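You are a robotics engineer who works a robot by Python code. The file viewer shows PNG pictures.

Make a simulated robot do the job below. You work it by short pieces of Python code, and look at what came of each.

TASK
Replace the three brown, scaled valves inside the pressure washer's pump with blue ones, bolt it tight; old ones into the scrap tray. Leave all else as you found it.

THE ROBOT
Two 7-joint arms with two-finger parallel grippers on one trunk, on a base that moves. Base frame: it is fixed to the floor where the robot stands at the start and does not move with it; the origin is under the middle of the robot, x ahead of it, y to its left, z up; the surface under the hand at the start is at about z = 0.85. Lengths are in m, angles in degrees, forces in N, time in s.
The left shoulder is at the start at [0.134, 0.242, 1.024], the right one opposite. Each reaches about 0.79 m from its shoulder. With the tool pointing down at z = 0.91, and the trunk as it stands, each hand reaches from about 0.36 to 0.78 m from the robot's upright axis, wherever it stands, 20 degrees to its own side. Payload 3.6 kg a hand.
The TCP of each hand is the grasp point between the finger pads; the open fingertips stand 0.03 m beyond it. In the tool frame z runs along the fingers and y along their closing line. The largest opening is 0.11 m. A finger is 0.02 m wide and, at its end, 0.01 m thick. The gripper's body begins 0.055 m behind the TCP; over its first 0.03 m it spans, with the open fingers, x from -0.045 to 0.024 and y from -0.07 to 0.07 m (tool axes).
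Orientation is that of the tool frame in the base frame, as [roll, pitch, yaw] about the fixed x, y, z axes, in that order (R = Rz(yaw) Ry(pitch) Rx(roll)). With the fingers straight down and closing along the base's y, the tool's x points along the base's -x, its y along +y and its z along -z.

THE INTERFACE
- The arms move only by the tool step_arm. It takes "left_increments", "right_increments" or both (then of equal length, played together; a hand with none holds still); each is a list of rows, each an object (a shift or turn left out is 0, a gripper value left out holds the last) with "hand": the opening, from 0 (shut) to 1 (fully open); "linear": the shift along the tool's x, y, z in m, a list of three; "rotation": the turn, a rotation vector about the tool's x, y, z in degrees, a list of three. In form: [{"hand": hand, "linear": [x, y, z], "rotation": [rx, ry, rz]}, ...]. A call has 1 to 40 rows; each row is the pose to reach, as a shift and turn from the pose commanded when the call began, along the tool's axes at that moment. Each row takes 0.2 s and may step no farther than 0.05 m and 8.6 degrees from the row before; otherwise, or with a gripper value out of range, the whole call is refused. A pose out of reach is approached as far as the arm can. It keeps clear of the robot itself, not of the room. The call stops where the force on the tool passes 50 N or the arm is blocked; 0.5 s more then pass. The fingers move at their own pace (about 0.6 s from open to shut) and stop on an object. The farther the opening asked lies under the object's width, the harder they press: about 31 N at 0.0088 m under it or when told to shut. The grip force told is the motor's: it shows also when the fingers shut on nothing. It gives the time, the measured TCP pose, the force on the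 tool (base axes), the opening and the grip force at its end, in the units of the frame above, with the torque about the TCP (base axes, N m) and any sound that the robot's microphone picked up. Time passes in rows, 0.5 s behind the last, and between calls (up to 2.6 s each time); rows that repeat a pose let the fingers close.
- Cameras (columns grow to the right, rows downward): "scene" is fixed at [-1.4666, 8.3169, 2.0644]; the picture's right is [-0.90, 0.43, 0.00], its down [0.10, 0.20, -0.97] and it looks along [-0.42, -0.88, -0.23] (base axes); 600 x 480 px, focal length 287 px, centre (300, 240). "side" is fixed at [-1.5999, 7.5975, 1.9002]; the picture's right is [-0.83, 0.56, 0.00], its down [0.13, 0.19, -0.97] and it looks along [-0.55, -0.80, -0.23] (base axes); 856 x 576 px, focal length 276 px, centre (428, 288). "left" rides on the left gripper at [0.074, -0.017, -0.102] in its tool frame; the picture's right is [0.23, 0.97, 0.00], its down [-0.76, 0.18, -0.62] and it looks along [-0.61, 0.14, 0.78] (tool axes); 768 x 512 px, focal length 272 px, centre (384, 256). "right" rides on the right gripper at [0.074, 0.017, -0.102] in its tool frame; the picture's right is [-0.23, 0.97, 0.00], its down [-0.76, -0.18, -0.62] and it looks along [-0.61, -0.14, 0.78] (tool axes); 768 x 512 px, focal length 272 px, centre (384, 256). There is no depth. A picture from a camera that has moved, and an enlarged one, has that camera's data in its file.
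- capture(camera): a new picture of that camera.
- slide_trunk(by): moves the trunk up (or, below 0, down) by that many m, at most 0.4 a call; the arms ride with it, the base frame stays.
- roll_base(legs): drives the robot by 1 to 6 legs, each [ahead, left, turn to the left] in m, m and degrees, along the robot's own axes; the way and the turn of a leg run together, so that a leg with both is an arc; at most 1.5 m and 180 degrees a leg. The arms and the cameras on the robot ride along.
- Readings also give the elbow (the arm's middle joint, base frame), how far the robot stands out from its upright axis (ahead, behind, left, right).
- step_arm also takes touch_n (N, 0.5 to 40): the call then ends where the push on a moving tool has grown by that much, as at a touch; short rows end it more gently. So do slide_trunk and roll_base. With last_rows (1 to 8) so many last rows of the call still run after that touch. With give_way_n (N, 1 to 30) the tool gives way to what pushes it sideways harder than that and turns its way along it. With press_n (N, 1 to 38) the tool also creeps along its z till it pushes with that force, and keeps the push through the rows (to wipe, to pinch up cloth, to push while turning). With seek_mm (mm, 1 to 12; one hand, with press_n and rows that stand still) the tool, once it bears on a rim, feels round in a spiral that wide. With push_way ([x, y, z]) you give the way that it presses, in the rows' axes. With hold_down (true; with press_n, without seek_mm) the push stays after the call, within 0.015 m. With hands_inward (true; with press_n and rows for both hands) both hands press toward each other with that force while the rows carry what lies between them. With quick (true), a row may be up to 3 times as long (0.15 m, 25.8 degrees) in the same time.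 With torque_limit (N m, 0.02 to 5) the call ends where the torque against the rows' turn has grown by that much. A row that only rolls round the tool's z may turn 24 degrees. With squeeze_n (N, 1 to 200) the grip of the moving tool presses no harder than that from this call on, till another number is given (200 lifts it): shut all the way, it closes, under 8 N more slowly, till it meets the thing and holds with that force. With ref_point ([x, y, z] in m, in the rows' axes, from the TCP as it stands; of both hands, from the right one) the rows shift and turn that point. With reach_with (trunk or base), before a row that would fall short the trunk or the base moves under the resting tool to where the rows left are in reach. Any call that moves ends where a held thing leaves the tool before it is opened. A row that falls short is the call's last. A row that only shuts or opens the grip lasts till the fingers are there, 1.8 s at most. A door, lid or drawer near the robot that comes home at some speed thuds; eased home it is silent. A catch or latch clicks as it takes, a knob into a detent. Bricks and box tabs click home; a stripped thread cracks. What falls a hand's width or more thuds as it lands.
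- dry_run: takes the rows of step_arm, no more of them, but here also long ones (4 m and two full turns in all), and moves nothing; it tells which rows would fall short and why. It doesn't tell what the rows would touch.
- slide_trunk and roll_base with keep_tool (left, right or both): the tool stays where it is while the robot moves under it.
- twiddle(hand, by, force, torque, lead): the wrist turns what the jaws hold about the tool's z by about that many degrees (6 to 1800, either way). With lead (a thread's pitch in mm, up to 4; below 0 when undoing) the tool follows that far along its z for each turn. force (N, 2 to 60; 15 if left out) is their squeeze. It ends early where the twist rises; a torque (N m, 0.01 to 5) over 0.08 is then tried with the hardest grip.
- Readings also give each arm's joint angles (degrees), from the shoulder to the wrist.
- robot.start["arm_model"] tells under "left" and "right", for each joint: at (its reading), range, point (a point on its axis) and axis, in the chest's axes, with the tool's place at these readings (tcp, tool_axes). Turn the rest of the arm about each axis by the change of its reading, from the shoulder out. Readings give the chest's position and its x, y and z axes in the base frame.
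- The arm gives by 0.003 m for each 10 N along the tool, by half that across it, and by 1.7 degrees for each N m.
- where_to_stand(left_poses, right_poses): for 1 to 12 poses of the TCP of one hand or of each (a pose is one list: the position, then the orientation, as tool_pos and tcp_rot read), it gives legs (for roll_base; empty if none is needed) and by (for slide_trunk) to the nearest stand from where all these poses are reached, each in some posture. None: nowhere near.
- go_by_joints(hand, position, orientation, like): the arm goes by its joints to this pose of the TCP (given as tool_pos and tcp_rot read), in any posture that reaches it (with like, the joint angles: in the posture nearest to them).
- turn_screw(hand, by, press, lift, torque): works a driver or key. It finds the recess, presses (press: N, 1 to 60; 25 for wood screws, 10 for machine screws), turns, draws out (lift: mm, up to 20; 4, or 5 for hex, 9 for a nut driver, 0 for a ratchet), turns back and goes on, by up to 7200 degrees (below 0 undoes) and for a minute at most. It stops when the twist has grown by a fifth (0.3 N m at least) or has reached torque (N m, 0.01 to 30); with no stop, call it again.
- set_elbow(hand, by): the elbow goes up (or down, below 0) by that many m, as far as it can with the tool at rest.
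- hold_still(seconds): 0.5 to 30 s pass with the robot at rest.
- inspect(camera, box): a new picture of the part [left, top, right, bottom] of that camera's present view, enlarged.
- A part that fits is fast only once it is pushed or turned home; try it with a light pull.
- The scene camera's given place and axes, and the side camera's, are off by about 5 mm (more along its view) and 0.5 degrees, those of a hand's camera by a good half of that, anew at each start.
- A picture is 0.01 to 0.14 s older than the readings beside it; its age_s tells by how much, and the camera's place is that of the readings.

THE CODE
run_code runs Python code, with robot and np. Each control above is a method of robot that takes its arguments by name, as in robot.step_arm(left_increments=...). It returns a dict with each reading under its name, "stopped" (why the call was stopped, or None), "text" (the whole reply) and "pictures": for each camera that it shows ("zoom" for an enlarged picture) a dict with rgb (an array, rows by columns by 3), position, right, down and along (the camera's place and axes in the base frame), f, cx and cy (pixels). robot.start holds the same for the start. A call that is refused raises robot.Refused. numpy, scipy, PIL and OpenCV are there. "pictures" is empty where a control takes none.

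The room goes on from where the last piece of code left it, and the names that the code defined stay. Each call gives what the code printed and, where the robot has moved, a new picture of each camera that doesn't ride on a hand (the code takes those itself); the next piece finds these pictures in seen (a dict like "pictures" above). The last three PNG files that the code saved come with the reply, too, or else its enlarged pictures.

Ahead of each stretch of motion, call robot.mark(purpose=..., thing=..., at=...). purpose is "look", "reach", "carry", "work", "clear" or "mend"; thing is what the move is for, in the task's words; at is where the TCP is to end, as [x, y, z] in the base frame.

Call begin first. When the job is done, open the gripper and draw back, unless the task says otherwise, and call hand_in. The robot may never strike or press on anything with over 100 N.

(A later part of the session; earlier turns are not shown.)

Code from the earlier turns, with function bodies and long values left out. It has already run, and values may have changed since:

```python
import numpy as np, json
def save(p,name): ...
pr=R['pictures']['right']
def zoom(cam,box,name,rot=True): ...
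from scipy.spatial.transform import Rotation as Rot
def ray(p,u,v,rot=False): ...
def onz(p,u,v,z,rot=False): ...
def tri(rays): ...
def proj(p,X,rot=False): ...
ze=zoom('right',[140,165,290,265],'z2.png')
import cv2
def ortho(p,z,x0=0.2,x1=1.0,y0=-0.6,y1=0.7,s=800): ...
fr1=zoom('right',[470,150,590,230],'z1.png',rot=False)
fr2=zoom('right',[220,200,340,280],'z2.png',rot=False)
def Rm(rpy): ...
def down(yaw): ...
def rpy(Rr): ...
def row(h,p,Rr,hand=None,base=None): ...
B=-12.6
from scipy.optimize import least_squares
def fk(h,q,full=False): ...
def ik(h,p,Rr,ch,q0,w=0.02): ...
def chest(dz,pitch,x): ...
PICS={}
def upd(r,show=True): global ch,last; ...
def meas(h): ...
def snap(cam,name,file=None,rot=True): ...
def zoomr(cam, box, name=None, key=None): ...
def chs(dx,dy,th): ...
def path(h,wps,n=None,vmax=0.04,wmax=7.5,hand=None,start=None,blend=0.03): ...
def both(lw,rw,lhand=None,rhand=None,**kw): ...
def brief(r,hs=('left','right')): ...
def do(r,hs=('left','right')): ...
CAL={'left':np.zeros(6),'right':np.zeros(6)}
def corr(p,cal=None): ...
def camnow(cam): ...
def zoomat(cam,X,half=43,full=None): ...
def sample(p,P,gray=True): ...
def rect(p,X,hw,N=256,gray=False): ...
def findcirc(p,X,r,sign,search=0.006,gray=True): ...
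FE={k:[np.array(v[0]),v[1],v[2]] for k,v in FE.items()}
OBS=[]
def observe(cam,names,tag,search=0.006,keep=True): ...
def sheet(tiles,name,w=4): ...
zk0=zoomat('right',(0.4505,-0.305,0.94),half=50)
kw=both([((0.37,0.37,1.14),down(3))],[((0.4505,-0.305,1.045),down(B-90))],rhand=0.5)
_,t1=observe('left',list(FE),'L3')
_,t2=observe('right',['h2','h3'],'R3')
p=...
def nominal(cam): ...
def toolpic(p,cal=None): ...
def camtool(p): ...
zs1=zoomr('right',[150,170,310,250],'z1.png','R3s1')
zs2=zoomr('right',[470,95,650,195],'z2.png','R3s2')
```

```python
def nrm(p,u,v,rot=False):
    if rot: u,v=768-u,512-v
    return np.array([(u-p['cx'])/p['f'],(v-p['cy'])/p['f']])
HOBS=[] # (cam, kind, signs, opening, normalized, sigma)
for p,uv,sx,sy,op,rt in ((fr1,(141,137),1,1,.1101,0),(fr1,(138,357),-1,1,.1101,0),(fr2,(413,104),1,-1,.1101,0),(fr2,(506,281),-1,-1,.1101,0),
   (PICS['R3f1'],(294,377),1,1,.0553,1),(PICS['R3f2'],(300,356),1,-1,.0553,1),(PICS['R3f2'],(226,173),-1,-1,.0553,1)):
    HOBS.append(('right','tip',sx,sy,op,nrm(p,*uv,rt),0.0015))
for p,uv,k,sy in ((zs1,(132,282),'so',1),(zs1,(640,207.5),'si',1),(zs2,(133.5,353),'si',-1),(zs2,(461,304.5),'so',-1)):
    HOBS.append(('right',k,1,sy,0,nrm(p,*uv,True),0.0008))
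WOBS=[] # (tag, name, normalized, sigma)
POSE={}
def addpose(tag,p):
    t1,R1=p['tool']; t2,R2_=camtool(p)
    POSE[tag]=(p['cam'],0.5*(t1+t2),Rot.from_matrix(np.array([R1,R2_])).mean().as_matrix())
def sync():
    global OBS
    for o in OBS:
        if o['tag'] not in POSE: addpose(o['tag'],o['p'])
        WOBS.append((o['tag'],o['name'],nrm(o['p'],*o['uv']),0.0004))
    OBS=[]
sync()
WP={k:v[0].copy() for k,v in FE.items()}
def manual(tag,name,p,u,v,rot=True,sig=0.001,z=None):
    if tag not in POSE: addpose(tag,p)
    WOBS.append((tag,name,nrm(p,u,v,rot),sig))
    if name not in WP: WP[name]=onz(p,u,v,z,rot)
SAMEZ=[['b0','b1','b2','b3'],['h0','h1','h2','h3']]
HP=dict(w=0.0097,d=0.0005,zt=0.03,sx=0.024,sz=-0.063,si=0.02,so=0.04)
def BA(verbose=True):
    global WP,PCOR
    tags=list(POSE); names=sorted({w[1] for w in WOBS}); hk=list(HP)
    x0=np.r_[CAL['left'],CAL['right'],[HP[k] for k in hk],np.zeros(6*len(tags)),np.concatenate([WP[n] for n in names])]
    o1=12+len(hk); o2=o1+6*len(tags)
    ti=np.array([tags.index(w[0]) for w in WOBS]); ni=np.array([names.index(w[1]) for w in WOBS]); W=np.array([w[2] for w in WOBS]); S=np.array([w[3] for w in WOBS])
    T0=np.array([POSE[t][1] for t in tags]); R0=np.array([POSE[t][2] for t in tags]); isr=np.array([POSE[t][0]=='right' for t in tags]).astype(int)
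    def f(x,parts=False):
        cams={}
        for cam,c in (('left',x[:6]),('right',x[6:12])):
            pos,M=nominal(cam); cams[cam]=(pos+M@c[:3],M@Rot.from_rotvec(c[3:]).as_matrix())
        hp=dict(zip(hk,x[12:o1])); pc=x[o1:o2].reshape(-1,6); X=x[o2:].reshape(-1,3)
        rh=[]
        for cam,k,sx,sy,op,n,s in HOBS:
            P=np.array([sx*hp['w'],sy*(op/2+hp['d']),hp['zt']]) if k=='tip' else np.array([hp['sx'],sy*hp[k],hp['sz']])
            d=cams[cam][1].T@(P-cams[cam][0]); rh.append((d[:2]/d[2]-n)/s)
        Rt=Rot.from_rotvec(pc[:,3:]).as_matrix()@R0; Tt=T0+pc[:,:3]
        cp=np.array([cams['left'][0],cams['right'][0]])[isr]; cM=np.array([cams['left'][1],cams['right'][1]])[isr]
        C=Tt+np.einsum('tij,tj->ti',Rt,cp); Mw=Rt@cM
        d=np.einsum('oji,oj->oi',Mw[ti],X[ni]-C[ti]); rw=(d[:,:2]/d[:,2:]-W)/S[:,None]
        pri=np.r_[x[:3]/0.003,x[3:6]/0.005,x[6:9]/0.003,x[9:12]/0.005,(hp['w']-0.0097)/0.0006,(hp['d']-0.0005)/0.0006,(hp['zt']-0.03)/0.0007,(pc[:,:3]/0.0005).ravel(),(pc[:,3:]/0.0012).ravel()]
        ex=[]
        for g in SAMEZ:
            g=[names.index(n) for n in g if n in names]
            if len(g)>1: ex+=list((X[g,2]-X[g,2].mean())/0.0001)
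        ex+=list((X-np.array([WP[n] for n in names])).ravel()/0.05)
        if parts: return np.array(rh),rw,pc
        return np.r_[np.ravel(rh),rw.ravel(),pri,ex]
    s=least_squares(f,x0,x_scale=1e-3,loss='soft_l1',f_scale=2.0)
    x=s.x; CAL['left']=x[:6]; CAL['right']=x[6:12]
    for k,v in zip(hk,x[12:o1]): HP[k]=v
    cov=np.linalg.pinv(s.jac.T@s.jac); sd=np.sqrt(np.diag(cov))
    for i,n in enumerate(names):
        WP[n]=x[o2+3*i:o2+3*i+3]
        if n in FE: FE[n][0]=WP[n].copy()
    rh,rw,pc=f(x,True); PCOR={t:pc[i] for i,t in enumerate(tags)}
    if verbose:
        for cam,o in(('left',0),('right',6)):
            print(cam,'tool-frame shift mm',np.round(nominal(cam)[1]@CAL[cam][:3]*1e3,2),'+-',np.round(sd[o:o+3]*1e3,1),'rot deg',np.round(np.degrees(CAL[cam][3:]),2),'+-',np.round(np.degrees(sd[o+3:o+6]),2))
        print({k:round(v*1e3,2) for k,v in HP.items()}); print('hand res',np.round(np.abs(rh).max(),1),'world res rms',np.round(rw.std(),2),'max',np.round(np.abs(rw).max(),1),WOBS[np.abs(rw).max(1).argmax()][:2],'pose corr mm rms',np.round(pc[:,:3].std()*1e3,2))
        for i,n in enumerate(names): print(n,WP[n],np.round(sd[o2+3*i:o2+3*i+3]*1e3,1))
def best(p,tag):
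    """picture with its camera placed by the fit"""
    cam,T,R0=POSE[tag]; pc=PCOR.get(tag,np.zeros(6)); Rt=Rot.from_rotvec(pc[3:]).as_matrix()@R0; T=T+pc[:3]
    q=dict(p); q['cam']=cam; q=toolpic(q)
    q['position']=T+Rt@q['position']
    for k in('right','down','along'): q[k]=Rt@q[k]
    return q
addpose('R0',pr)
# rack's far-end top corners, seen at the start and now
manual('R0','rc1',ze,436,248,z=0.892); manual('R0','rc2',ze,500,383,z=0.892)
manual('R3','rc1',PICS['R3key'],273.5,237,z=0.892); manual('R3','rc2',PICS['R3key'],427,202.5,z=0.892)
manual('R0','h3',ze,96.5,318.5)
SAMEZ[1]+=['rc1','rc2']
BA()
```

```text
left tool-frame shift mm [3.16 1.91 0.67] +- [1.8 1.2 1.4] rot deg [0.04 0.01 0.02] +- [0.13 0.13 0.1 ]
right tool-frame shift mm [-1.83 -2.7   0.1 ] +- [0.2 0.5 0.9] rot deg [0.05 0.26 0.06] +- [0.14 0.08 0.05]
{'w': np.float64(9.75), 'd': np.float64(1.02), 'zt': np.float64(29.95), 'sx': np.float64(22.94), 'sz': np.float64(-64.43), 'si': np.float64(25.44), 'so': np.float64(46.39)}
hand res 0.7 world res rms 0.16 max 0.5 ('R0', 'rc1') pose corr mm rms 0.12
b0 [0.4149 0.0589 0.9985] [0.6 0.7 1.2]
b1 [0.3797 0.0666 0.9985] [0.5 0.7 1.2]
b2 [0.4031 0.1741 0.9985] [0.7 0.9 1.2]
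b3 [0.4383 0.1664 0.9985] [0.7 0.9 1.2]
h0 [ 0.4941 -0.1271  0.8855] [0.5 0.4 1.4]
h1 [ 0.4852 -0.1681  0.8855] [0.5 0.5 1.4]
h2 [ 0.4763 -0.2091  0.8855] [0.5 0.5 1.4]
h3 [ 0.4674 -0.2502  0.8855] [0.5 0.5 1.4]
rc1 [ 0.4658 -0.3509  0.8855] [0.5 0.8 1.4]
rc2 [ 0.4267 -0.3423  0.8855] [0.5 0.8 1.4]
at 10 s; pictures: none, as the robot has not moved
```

```python
def contour(p,fn,step=6,near=None):
    img=np.asarray(p['rgb']).astype(np.float32); m=fn(img).astype(np.uint8)
    m=cv2.morphologyEx(m,cv2.MORPH_OPEN,np.ones((3,3),np.uint8))
    cs,_=cv2.findContours(m,cv2.RETR_EXTERNAL,cv2.CHAIN_APPROX_NONE)
    c=max(cs,key=cv2.contourArea) if near is None else max([c for c in cs if cv2.contourArea(c)>100],key=lambda c:cv2.pointPolygonTest(c,(float(near[0]),float(near[1])),True))
    c=c[::step,0,:].astype(float)+0.5
    ok=(c[:,0]>3)&(c[:,0]<765)&(c[:,1]>3)&(c[:,1]<509)
    return c[ok]
def rays(p,c):
    D=np.array(p['along'])+np.outer((c[:,0]-p['cx'])/p['f'],p['right'])+np.outer((c[:,1]-p['cy'])/p['f'],p['down'])
    return np.array(p['position']),D/np.linalg.norm(D,axis=1)[:,None]
orange=lambda im:(im[...,0]>1.85*im[...,1])&(im[...,0]>85)&(im[...,2]<50)
def raybox(o,D,c,Rb,hs):
    ol=Rb.T@(o-c); Dl=D@Rb; t0=-(Dl@ol)
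    ts=t0[:,None]+np.linspace(-0.05,0.05,101)
    def sd(ts):
        q=np.abs(ol+ts[...,None]*Dl[:,None,:])-hs
        return np.linalg.norm(np.maximum(q,0),axis=-1)+np.minimum(q.max(-1),0)
    s=sd(ts); tb=ts[np.arange(len(D)),s.argmin(1)]
    return sd(tb[:,None]+np.linspace(-0.001,0.001,41)).min(1)
views=[rays(best(ze,'R0'),contour(ze,orange)),rays(best(PICS['R3key'],'R3'),contour(PICS['R3key'],orange))]
def f(x):
    Rb=Rot.from_euler('z',x[3],degrees=True).as_matrix()@Rot.from_rotvec([x[8],x[9],0],degrees=True).as_matrix()
    return np.r_[np.concatenate([(raybox(o,D,x[:3],Rb,x[4:7]-x[7])-x[7])*1e3 for o,D in views]),x[8]*0.1,x[9]*0.1]
s=least_squares(f,[0.453,-0.311,0.965,B,0.008,0.04,0.009,0.003,0,0],x_scale=[1e-3]*3+[1]+[1e-3]*4+[1,1],loss='soft_l1',f_scale=0.2)
print(s.x,np.std(s.fun)); HND=s.x.copy()
print('key hole',onz(best(ze,'R0'),336,316,0.8855,True))
print('yaw of rack',np.degrees(np.arctan2(*(WP['h0']-WP['h3'])[:2])),'pump',np.degrees(np.arctan2(*(WP['b2']-WP['b1'])[:2])))
def now(h):
    p=camnow(h); t1,R1=p['tool']; t2,R2_=camtool(p)
    return 0.5*(t1+t2),Rot.from_matrix(np.array([R1,R2_])).mean().as_matrix()
print(now('right')[0],rpy(now('right')[1]),PCOR['R3'])
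```

```text
[  0.4563  -0.312    0.9585 -12.2887   0.0087   0.0396   0.0098   0.004   -0.7353   0.6844] 0.07918324489919794
key hole [ 0.4535 -0.3124  0.8855]
yaw of rack 12.272774584502061 pump 12.261015070344094
[ 0.4503 -0.3064  1.0449] [-179.91945294466885, -0.07711459174837708, 77.39007387688501] [ 0.0001  0.0001  0.0001  0.0001 -0.0001  0.    ]
at 10 s; pictures: none, as the robot has not moved
```

```python
B=-12.27
def tilt(up):
    up=np.array(up,float); up/=np.linalg.norm(up); ax=np.cross([0,0,1],up)
    return Rot.from_rotvec(ax).as_matrix()
def move(h,wps,hand=None,extra={},show=True,hold=0,**kw):
    rows=path(h,wps,hand=hand,start=now(h),**kw)
    rows+= [dict(rows[-1])]*hold
    r=robot.step_arm(**{h+'_increments':rows},**extra); upd(r,False)
    if show: brief(r,(h,))
    elif r.get('stopped'): print('STOPPED',r['stopped'])
    return r
KUP=np.array([0.027,0.002,1.0]); RK=tilt(KUP)@down(B-180); PK=np.array([0.4563,-0.312,0.9585])
robot.mark(purpose='reach',thing='hex key',at=PK.tolist())
wps=[(PK+KUP*0.025,RK),(PK,RK)]
print(robot.dry_run(right_increments=path('right',wps,hand=1.0))['text'])
r=move('right',wps,hand=1.0,vmax=0.02)
snap('right','R4','z1.png'); zoomr('right',[240,230,540,430],'z2.png','R4key'); print(now('right')[0],rpy(now('right')[1]),rpy(RK))
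```

```text
every row is in reach
clock: 13.2
right_tool_pos: [0.4573, -0.3123, 0.9591]
right_tcp_rot: [179.5, 1.3, -12.4]
right_contact_force: [0.0, 1.0, 0.4]
right_wrist_torque: [0.0, 0.03, 0.0]
right_grip_width: 0.1096
right_grip_force: 0.1
right_joint angles: [106.1, 75.4, -103.4, 107.2, -121.2, 101.9, 12.2]
right joints allow a turn about the tool's z of: [160.0, -190.0]
[ 0.4561 -0.3118  0.9591] [179.51568475601582, 1.332964946446482, -12.350032753158027] [179.55932500588042, 1.4867359104847169, -12.275717762612954]
at 13 s; pictures: scene, side, z1.png, z2.png
```

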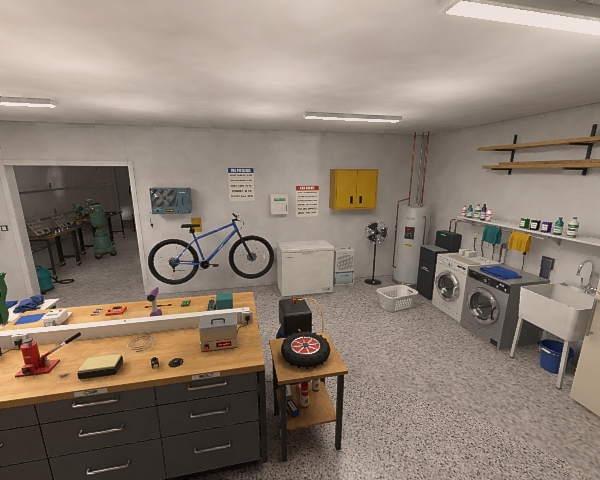

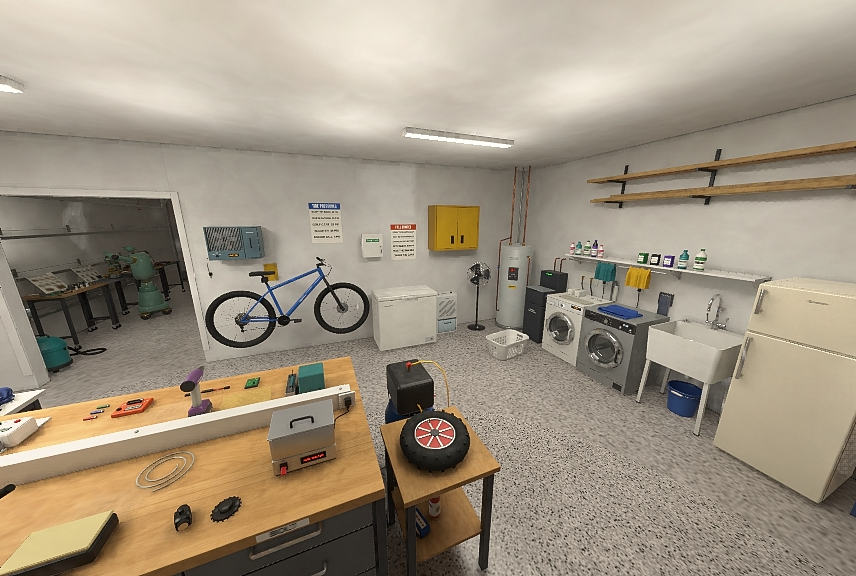

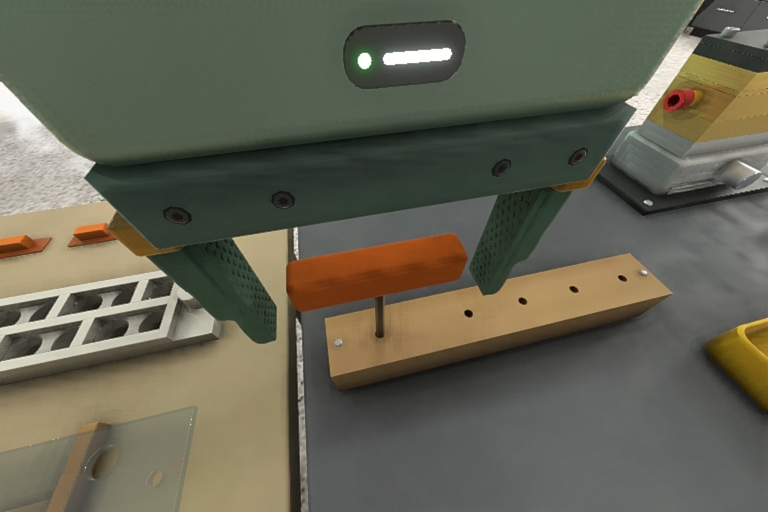

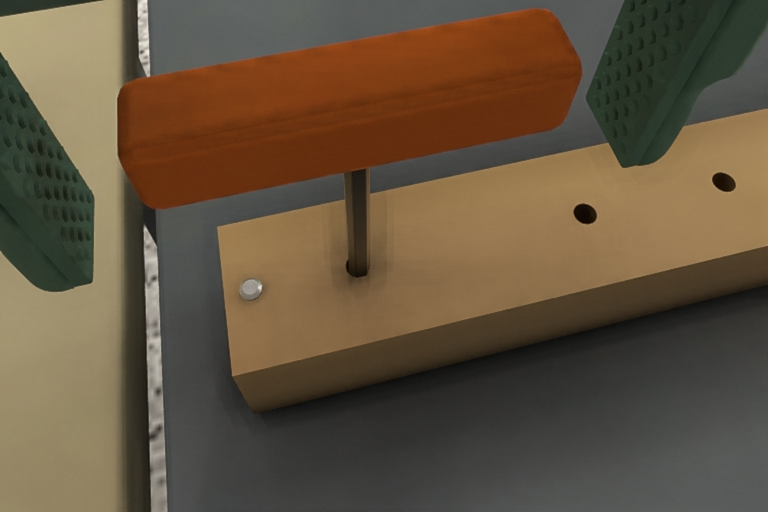

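```python
_,t2=observe('right',['h0','h1','h2','h3'],'R4'); sync()
manual('R4','rc2',PICS['R4key'],217.5,227); manual('R4','rc1',PICS['R4key'],233,375.5)
BA()
def fit_handle(views,x0,fixdims=None):
    def f(x):
        Rb=Rot.from_euler('z',x[3],degrees=True).as_matrix()@Rot.from_rotvec([x[8],x[9],0],degrees=True).as_matrix()
        r=np.r_[np.concatenate([(raybox(o,D,x[:3],Rb,x[4:7]-x[7])-x[7])*1e3 for o,D in views]),x[8]*0.05,x[9]*0.05]
        if fixdims is not None: r=np.r_[r,(x[4:8]-fixdims)*1e5]
        return r
    s=least_squares(f,x0,x_scale=[1e-3]*3+[1]+[1e-3]*4+[1,1],loss='soft_l1',f_scale=0.2); return s.x,np.std(s.fun)
orange=lambda im:(im[...,0]>1.85*im[...,1])&(im[...,0]>60)&(im[...,2]<50)
views=[rays(best(p,t),contour(p,orange)) for p,t in((ze,'R0'),(PICS['R3key'],'R3'),(PICS['R4key'],'R4'))]
HND,e=fit_handle(views,HND); print(HND,e)
cam,T,R0_=POSE['R4']; T=T+PCOR['R4'][:3]; print(T,'handle in tool',R0_.T@(HND[:3]-T))
KH=WP['h3']+(WP['h3']-WP['h0'])/3*(0.0637/0.042); print(KH, onz(best(PICS['R4key'],'R4'),357,268,WP['h3'][2],True),onz(best(ze,'R0'),336,316,WP['h3'][2],True))
print('hole in tool',R0_.T@(onz(best(PICS['R4key'],'R4'),357,268,WP['h3'][2],True)-T))
```

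```text
R4 h0 [ 0.4934 -0.1272  0.8855] d mm [-0.8 -0.1] r 3.17 res 0.02 sc 76
R4 h1 [ 0.4844 -0.1683  0.8855] d mm [-0.8 -0.2] r 3.17 res 0.01 sc 71
R4 h2 [ 0.4755 -0.2094  0.8855] d mm [-0.8 -0.3] r 3.18 res 0.01 sc 62
R4 h3 [ 0.4666 -0.2506  0.8855] d mm [-0.8 -0.4] r 3.17 res 0.01 sc 68
left tool-frame shift mm [3.   2.42 0.78] +- [1.7 1.2 1.3] rot deg [ 0.03 -0.02  0.03] +- [0.13 0.13 0.1 ]
right tool-frame shift mm [-1.93 -2.7   0.4 ] +- [0.2 0.5 0.8] rot deg [0.02 0.25 0.06] +- [0.13 0.07 0.05]
{'w': np.float64(9.73), 'd': np.float64(0.92), 'zt': np.float64(29.94), 'sx': np.float64(22.88), 'sz': np.float64(-64.2), 'si': np.float64(25.41), 'so': np.float64(46.34)}
hand res 0.7 world res rms 0.21 max 0.9 ('R3', 'rc2') pose corr mm rms 0.2
b0 [0.4152 0.0589 0.9981] [0.5 0.6 1.1]
b1 [0.38   0.0666 0.9981] [0.5 0.7 1.1]
b2 [0.4034 0.1742 0.9981] [0.6 0.9 1.1]
b3 [0.4387 0.1665 0.998 ] [0.6 0.9 1.1]
h0 [ 0.4945 -0.1274  0.885 ] [0.4 0.4 1. ]
h1 [ 0.4855 -0.1684  0.885 ] [0.4 0.4 1. ]
h2 [ 0.4766 -0.2095  0.885 ] [0.4 0.4 1. ]
h3 [ 0.4676 -0.2506  0.885 ] [0.3 0.3 1. ]
rc1 [ 0.4659 -0.3516  0.885 ] [0.4 0.5 1. ]
rc2 [ 0.4269 -0.3431  0.885 ] [0.4 0.4 1. ]
[  0.4565  -0.3126   0.9582 -12.2834   0.0087   0.0398   0.0098   0.0041  -0.6479   1.1256] 0.0780460679483523
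[ 0.4559 -0.3114  0.9587] handle in tool [0.0008 0.001  0.0005]
[ 0.454 -0.313  0.885] [ 0.4544 -0.3137  0.885 ] [ 0.4537 -0.313   0.885 ]
hole in tool [0.0007 0.0019 0.0738]
at 13 s; pictures: 088_zoom.png, 089_zoom.png, 090_zoom.png
```

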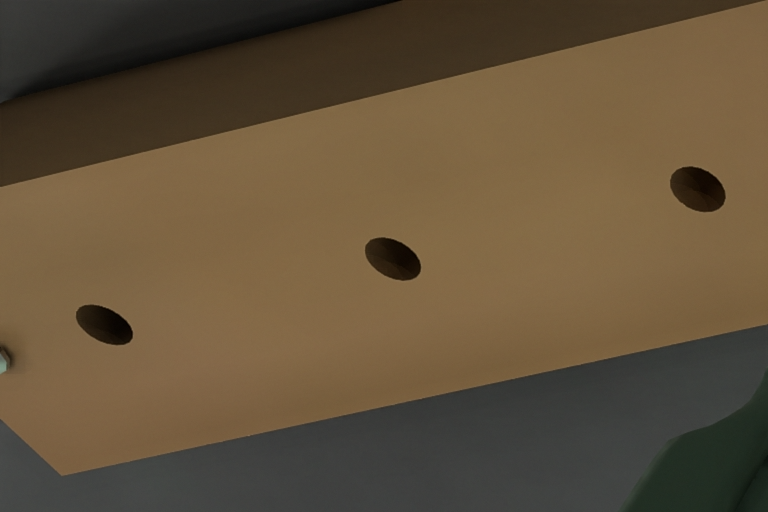

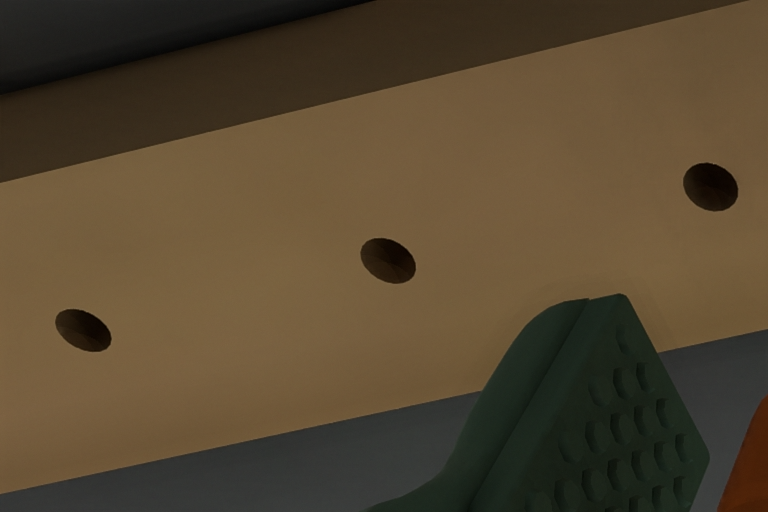

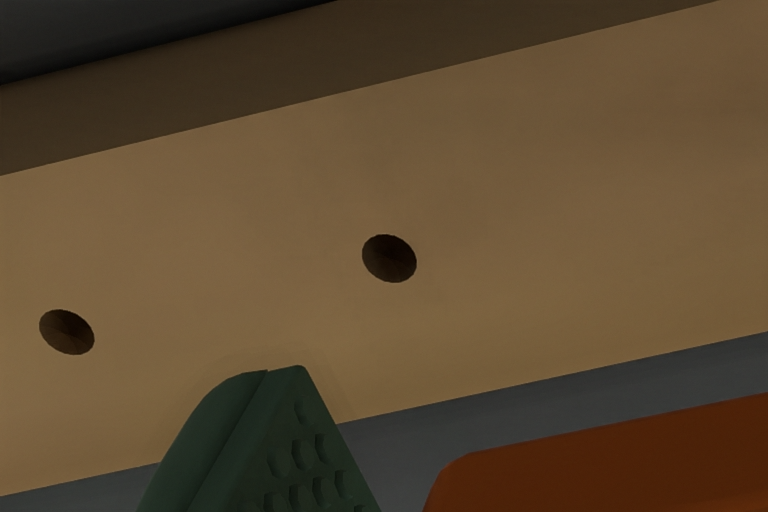

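```python
r=do(robot.step_arm(right_increments=[{'hand':0.0,'linear':[0.0008,0.0015,0.0]}]*3,squeeze_n=200),('right',))
KEYGRASP=now('right'); print(KEYGRASP[0])
assert 0.074<r['right_grip_width']<0.083
RKEY=down(B-180)
p0,R0_=KEYGRASP; tgt=np.r_[WP['b0'][:2],1.122]
robot.mark(purpose='carry',thing='hex key to the first cover bolt',at=tgt.tolist())
wps=[(p0-R0_[:,2]*0.06,R0_),((0.445,-0.22,1.125),RKEY),(tgt+[0,-0.04,0.005],RKEY),(tgt,RKEY)]
print(robot.dry_run(right_increments=path('right',wps))['text'])
r=move('right',wps,vmax=0.035,blend=0.02)
snap('right','R5','z1.png'); zoomr('right',[320,300,450,387],'z2.png','R5tip'); snap('left','L5','z3.png');
```

```text
clock: 14.2
right_tool_pos: [0.457, -0.3135, 0.9597]
right_tcp_rot: [179.3, 1.5, -12.5]
right_contact_force: [-0.1, 0.9, 1.7]
right_mean force: [-0.12, 0.9, 1.52]
right_wrist_torque: [0.11, -0.01, -0.06]
right_grip_width: 0.0793
right_grip_force: 30.7
right_joint angles: [106.2, 75.2, -103.5, 106.9, -121.3, 102.3, 11.9]
right joints allow a turn about the tool's z of: [160.0, -180.0]
[ 0.4568 -0.3123  0.9598]
every row is in reach
clock: 17.8
right_tool_pos: [0.4149, 0.0583, 1.1207]
right_tcp_rot: [-179.9, -0.2, -12.5]
right_contact_force: [0.0, -0.3, 0.4]
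right_wrist_torque: [0.0, 0.01, 0.01]
right_grip_width: 0.0793
right_grip_force: 30.5
right_joint angles: [114.2, 20.8, -81.8, 108.4, -113.9, 121.4, 60.6]
right joints allow a turn about the tool's z of: [140.0, -230.0]
at 18 s; pictures: scene, side, z1.png, z2.png, z3.png
```

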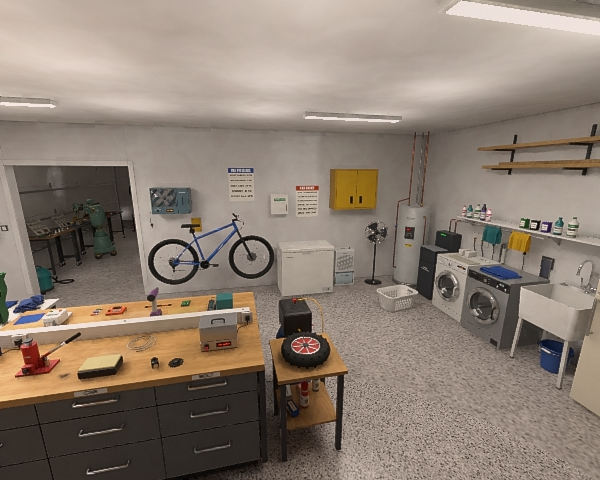

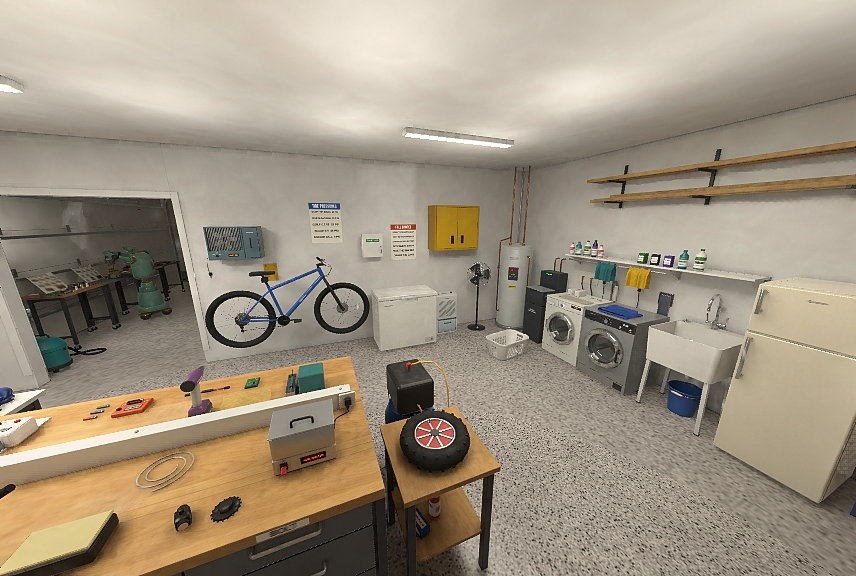

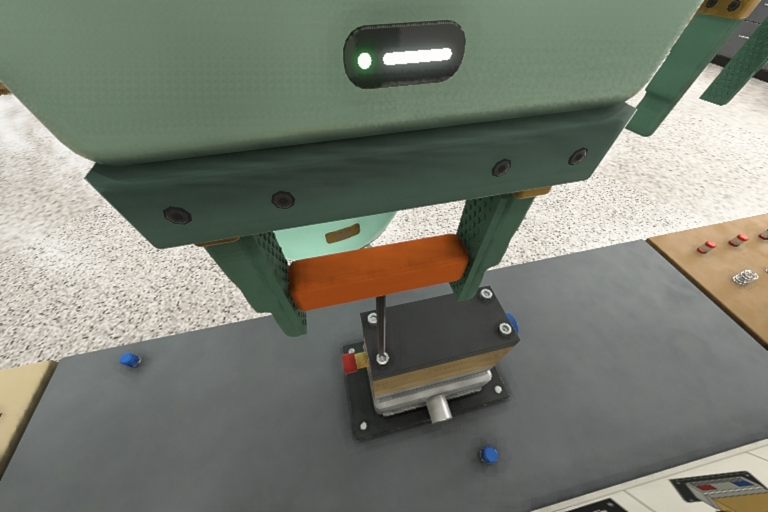

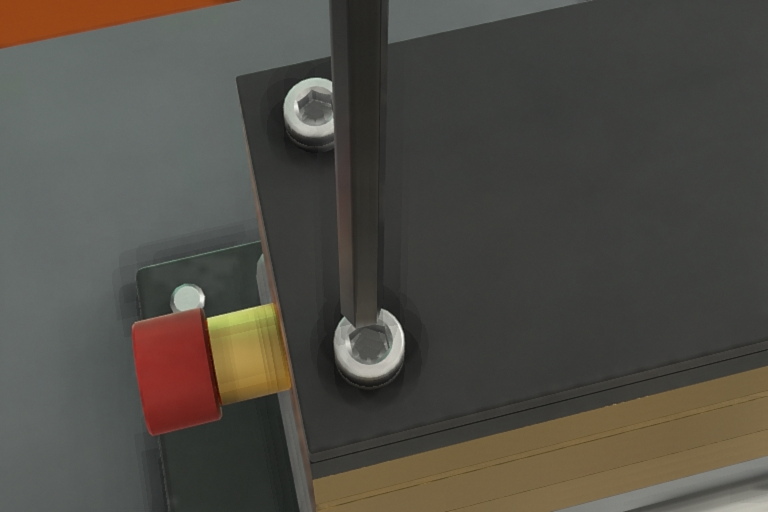

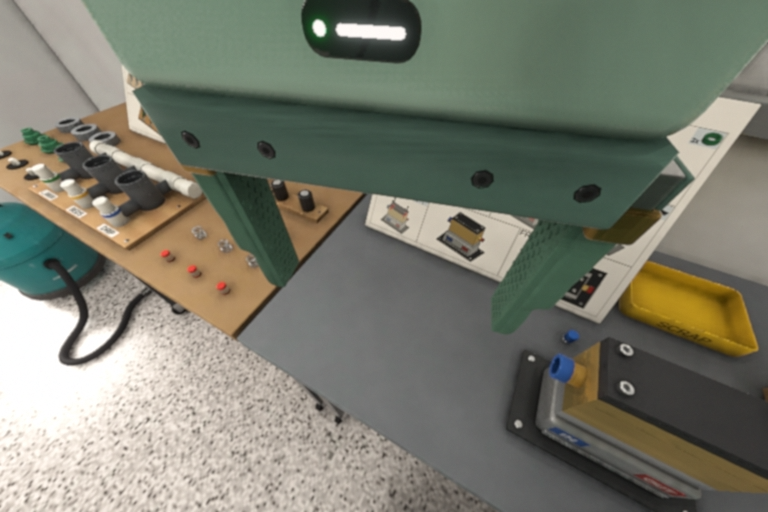

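```python
_,t2=observe('right',['b0','b1','b2','b3'],'R5',search=0.003); sync(); sheet(t2,'z1.png')
BA()
def handle_in_tool(name=None):
    p=zoomr('right',[270,215,490,362],name); q=toolpic(p)
    c=contour(p,orange)
    # leave out the ends, which the fingers may hide
    x,e=fit_handle([rays(q,c)],np.r_[0,0,0,0,HND[4:8],0,0],fixdims=HND[4:8]); return x,e
print(handle_in_tool('z2.png'))
pt=zoomr('right',[362,338,404,366],'z3.png','R5tip2')
q=toolpic(PICS['R5tip'])
for uv in ((359,311),(359,0),(359,150)):
    o,d=ray(q,*uv,True); print(uv,o+d*(-o[0]/d[0]))
```

```text
R5 b0 [0.4148 0.0583 0.9981] d mm [-0.4 -0.6] r 4.89 res 0.02 sc 100
R5 b1 [0.3798 0.0659 0.9981] d mm [-0.2 -0.6] r 4.89 res 0.05 sc 90
R5 b2 [0.403  0.1732 0.9981] d mm [-0.4 -1. ] r 4.90 res 0.03 sc 110
R5 b3 [0.4381 0.1656 0.998 ] d mm [-0.6 -0.9] r 4.89 res 0.03 sc 108
left tool-frame shift mm [2.96 1.82 1.39] +- [1.3 1.1 1.2] rot deg [ 0.02 -0.04  0.01] +- [0.13 0.11 0.09]
right tool-frame shift mm [-1.91 -2.67  0.48] +- [0.2 0.5 0.8] rot deg [-0.01  0.24  0.07] +- [0.11 0.07 0.04]
{'w': np.float64(9.72), 'd': np.float64(0.9), 'zt': np.float64(29.91), 'sx': np.float64(22.88), 'sz': np.float64(-64.14), 'si': np.float64(25.41), 'so': np.float64(46.34)}
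hand res 0.7 world res rms 0.21 max 0.9 ('R3', 'rc2') pose corr mm rms 0.23
b0 [0.4152 0.0585 0.998 ] [0.3 0.4 1. ]
b1 [0.38   0.0662 0.998 ] [0.3 0.4 1. ]
b2 [0.4035 0.1737 0.998 ] [0.4 0.6 1. ]
b3 [0.4387 0.166  0.998 ] [0.4 0.6 1. ]
h0 [ 0.4945 -0.1276  0.8851] [0.3 0.3 1. ]
h1 [ 0.4855 -0.1686  0.8851] [0.3 0.3 1. ]
h2 [ 0.4766 -0.2097  0.8851] [0.3 0.3 1. ]
h3 [ 0.4676 -0.2507  0.8851] [0.3 0.3 1. ]
rc1 [ 0.4659 -0.3516  0.8851] [0.4 0.5 1. ]
rc2 [ 0.427  -0.3431  0.8851] [0.4 0.4 1. ]
(array([-0.0005, -0.0004,  0.0022, -0.5937,  0.0087,  0.0398,  0.0098,  0.0041, -1.1038,  6.4156]), np.float64(0.24503543457578747))
(359, 311) [0.     0.0014 0.1113]
(359, 0) [0.     0.0003 0.0287]
(359, 150) [0.     0.0007 0.0612]
at 18 s; pictures: z1.png, z2.png, z3.png
```

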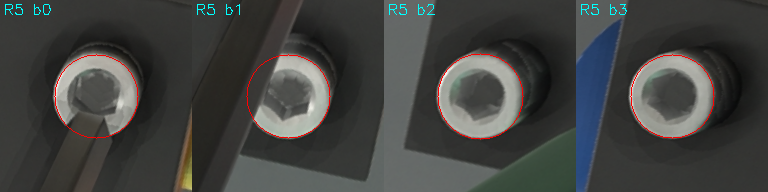

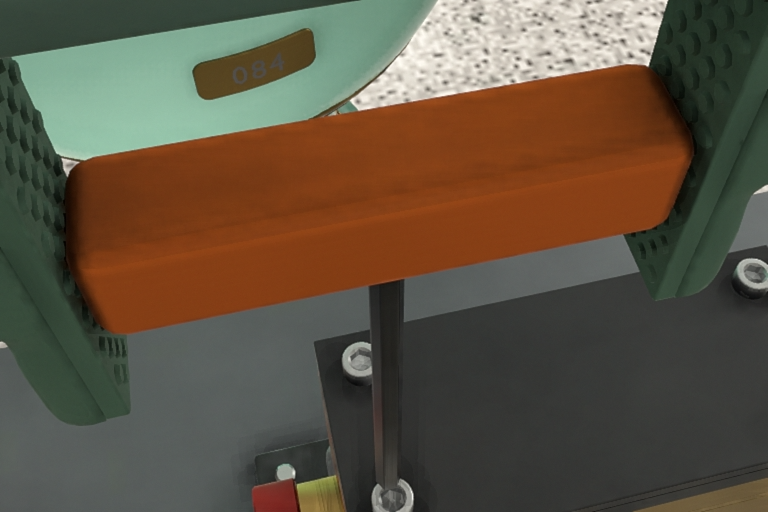

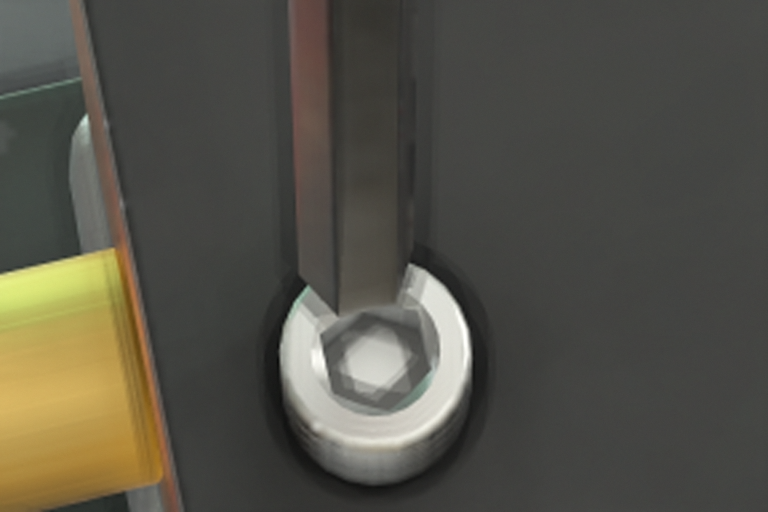

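```python
TIP=np.array([0.0006,0.0014,0.109])
cam,T,R0_=POSE['R5']; T=T+PCOR['R5'][:3]; R0_=Rot.from_rotvec(PCOR['R5'][3:]).as_matrix()@R0_
bt=R0_.T@(WP['b0']-T); print('bolt in tool',bt,'pose corr',PCOR['R5'][:3])
tgt=WP['b0']+[0,0,0.005]-RKEY@TIP
robot.mark(purpose='work',thing='undo cover bolt 1 with the hex key',at=tgt.tolist())
rows=path('right',[(tgt,RKEY)],start=(T,R0_),n=2)
r=do(robot.step_arm(right_increments=rows),('right',))
zoomr('right',[347,330,419,378],'z1.png')
r=do(robot.turn_screw(hand='right',by=-360,press=10,lift=5),('right',))
snap('right','R6','z2.png'); zoomr('right',[347,330,419,378],'z3.png');
```

```text
bolt in tool [0.0005 0.0002 0.1229] pose corr [0.     0.0002 0.0003]
clock: 18.6
right_tool_pos: [0.4167, 0.0605, 1.1126]
right_tcp_rot: [-179.8, -0.3, -12.0]
right_contact_force: [-0.6, -0.4, -0.1]
right_wrist_torque: [0.02, 0.0, 0.0]
right_grip_width: 0.0793
right_grip_force: 30.5
right_joint angles: [113.2, 20.6, -82.3, 108.5, -114.4, 120.5, 60.7]
right joints allow a turn about the tool's z of: [140.0, -230.0]
clock: 81.2
right_tool_pos: [0.4188, 0.0594, 1.1035]
right_tcp_rot: [179.7, 1.5, -4.3]
right_contact_force: [0.1, -0.4, -2.5]
right_mean force: [-0.51, -0.15, -0.55]
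right_wrist_torque: [-0.05, 0.02, 0.07]
right_grip_width: 0.0793
right_grip_force: 31.0
right_joint angles: [117.0, 20.9, -87.8, 107.7, -107.5, 114.1, 54.3]
turned: 0.0
stopped: the bit has found no recess
STOPPED: the bit has found no recess
at 81 s; pictures: scene, side, z1.png, z2.png, z3.png
```

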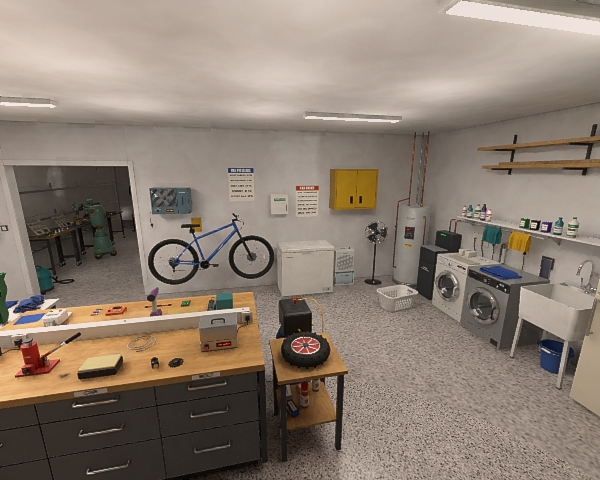

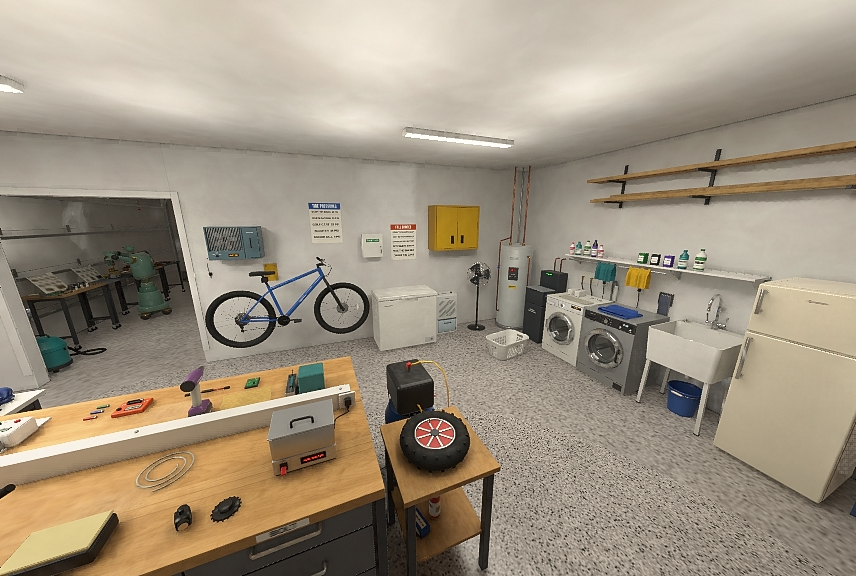

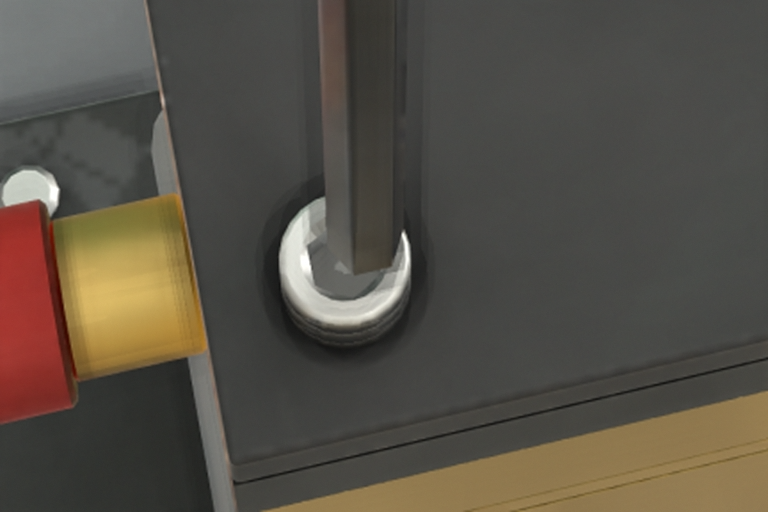

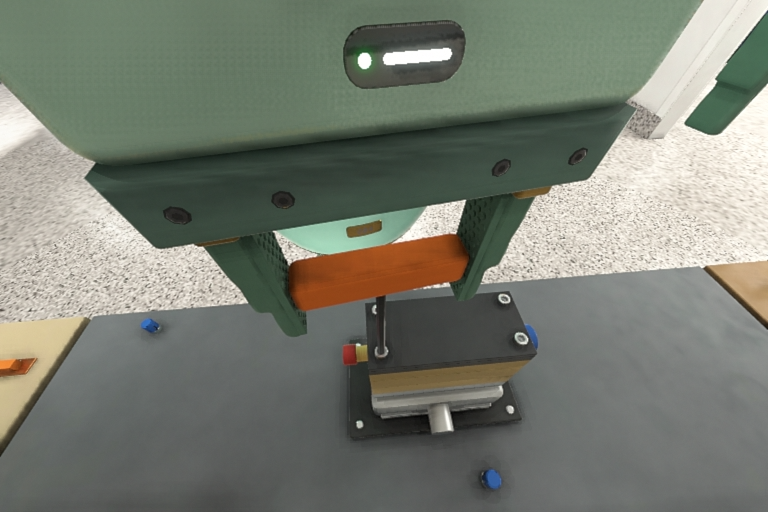

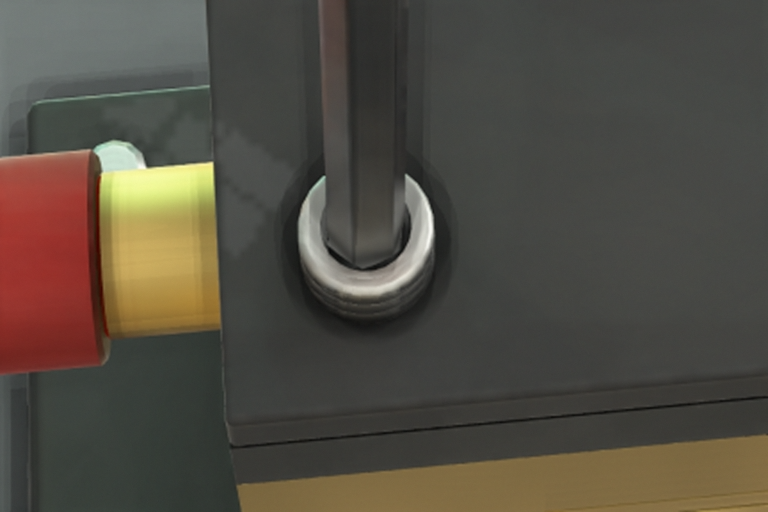

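```python
def yawof(Rr): return np.degrees(np.arctan2(-Rr[1,0],-Rr[0,0]))
def ft(r,h='right'): return 'z %.4f yaw %.1f F %s T %s q7 %.0f w %.4f %s %s'%(r[h+'_tool_pos'][2],yawof(Rm(r[h+'_tcp_rot'])),r[h+'_contact_force'],r[h+'_wrist_torque'],r[h+'_joint angles'][6],r[h+'_grip_width'],r.get('stopped') or '',[l for l in r['text'].split('\n') if 'sound' in l or 'hear' in l] or '')
T,R0_=now('right'); print('tip',T+R0_@TIP,WP['b0'])
robot.mark(purpose='work',thing='undo cover bolt 1 with the hex key',at=(WP['b0']+[0,0,0.1055]).tolist())
rv=Rot.from_matrix(R0_.T@down(yawof(R0_)+3)).as_rotvec(degrees=True)
r=upd(robot.step_arm(right_increments=[{'rotation':(rv*k).tolist()} for k in(0.5,1)],ref_point=TIP.tolist()),False); print(ft(r))
pk=0
for i in range(12):
    r=upd(robot.step_arm(right_increments=[{'rotation':[0,0,-2.5]}],ref_point=TIP.tolist()),False); print(ft(r))
    tz=abs(r['right_wrist_torque'][2])
    if tz>2.2 or (pk>0.25 and tz<pk-0.08) or np.hypot(*r['right_contact_force'][:2])>8: break
    pk=max(pk,tz)
zoomr('right',[347,330,419,378],'z1.png'); zoomr('right',[270,215,490,362],'z2.png');
```

```text
tip [0.4154 0.0582 0.9951] [0.4152 0.0585 0.998 ]
z 1.1036 yaw 178.9 F [0.3, -1.4, 1.5] T [-0.11, -0.03, 0.0] q7 53 w 0.0793  
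z 1.1029 yaw -178.9 F [0.0, 0.2, -1.1] T [-0.03, -0.06, 0.01] q7 51 w 0.0793  
z 1.1026 yaw -176.4 F [1.5, -0.5, 0.7] T [-0.06, -0.03, 0.02] q7 48 w 0.0793  
z 1.1027 yaw -173.7 F [-0.4, -0.1, -0.7] T [-0.07, -0.1, 0.04] q7 46 w 0.0793  
z 1.1027 yaw -171.0 F [-0.2, -0.8, -1.5] T [-0.12, -0.05, -0.01] q7 43 w 0.0793  
z 1.1030 yaw -168.8 F [0.9, -1.6, -1.3] T [-0.2, -0.12, -0.01] q7 41 w 0.0793  
z 1.1028 yaw -166.3 F [0.6, -1.5, 0.2] T [-0.14, -0.09, 0.03] q7 38 w 0.0793  
z 1.1032 yaw -163.9 F [0.2, -0.8, -0.7] T [-0.05, -0.04, -0.01] q7 36 w 0.0793  
z 1.1032 yaw -161.5 F [0.2, -0.8, -1.6] T [-0.08, -0.08, 0.02] q7 34 w 0.0793  
z 1.1030 yaw -159.3 F [-0.2, -1.2, -1.4] T [-0.12, -0.02, -0.09] q7 31 w 0.0793  
z 1.1039 yaw -156.7 F [0.6, 0.1, -1.8] T [-0.03, -0.01, -0.14] q7 29 w 0.0793  
z 1.1039 yaw -154.3 F [1.2, -1.7, -2.1] T [-0.08, -0.06, -0.15] q7 27 w 0.0793  
z 1.1039 yaw -151.6 F [0.3, -0.5, -0.6] T [-0.03, -0.05, -0.14] q7 24 w 0.0793
at 88 s; pictures: scene, side, z1.png, z2.png
```

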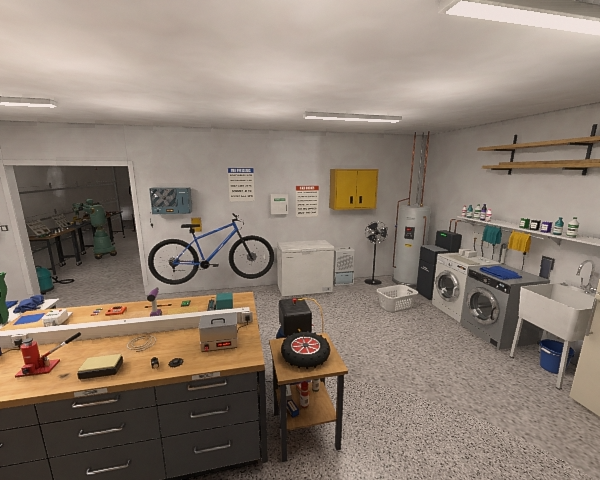

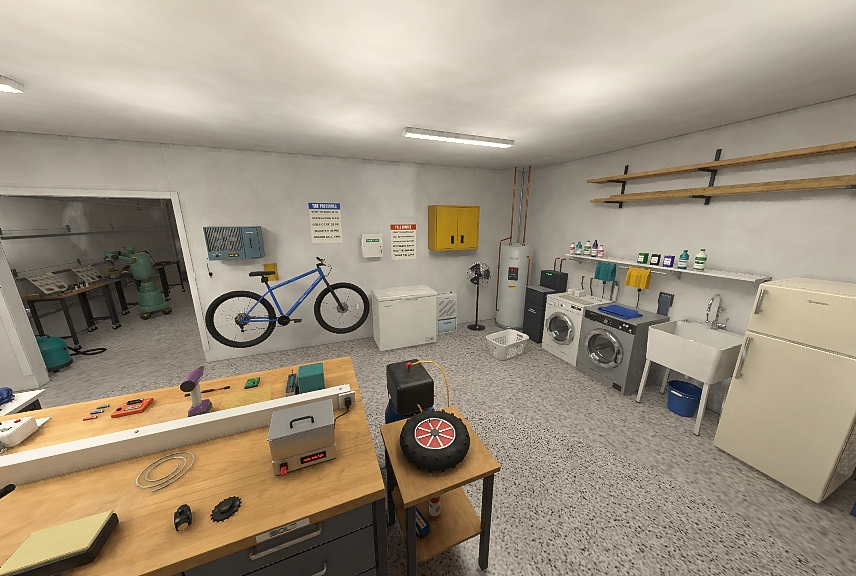

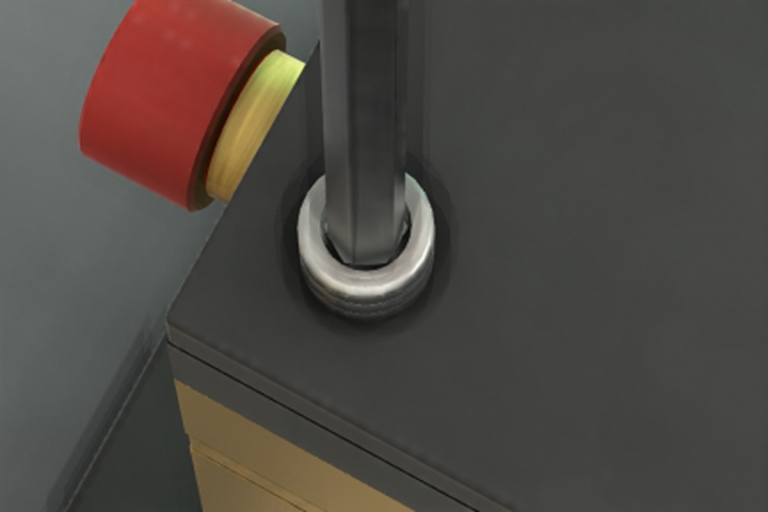

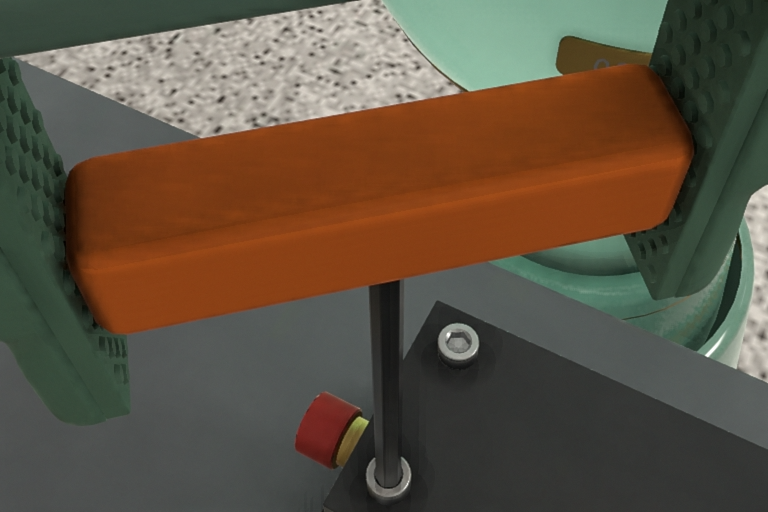

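```python
r=upd(robot.step_arm(right_increments=[{'rotation':[0,0,-a]} for a in(3,7,12,18,24,30)],ref_point=TIP.tolist(),torque_limit=1.0),False); print(ft(r)); brief(r,('right',))
zoomr('right',[362,338,404,366],'z1.png');
```

```text
z 1.1029 yaw -121.2 F [0.5, -0.3, -1.2] T [-0.02, -0.1, 0.01] q7 -6 w 0.0793  
clock: 89.7
right_tool_pos: [0.414, 0.0578, 1.1029]
right_tcp_rot: [-180.0, -0.3, 58.8]
right_contact_force: [0.5, -0.3, -1.2]
right_wrist_torque: [-0.02, -0.1, 0.01]
right_grip_width: 0.0793
right_grip_force: 31.1
right_joint angles: [120.8, 21.7, -91.5, 109.9, -103.4, 108.3, -5.7]
right joints allow a turn about the tool's z of: [210.0, -160.0]
at 90 s; pictures: scene, side, z1.png
```

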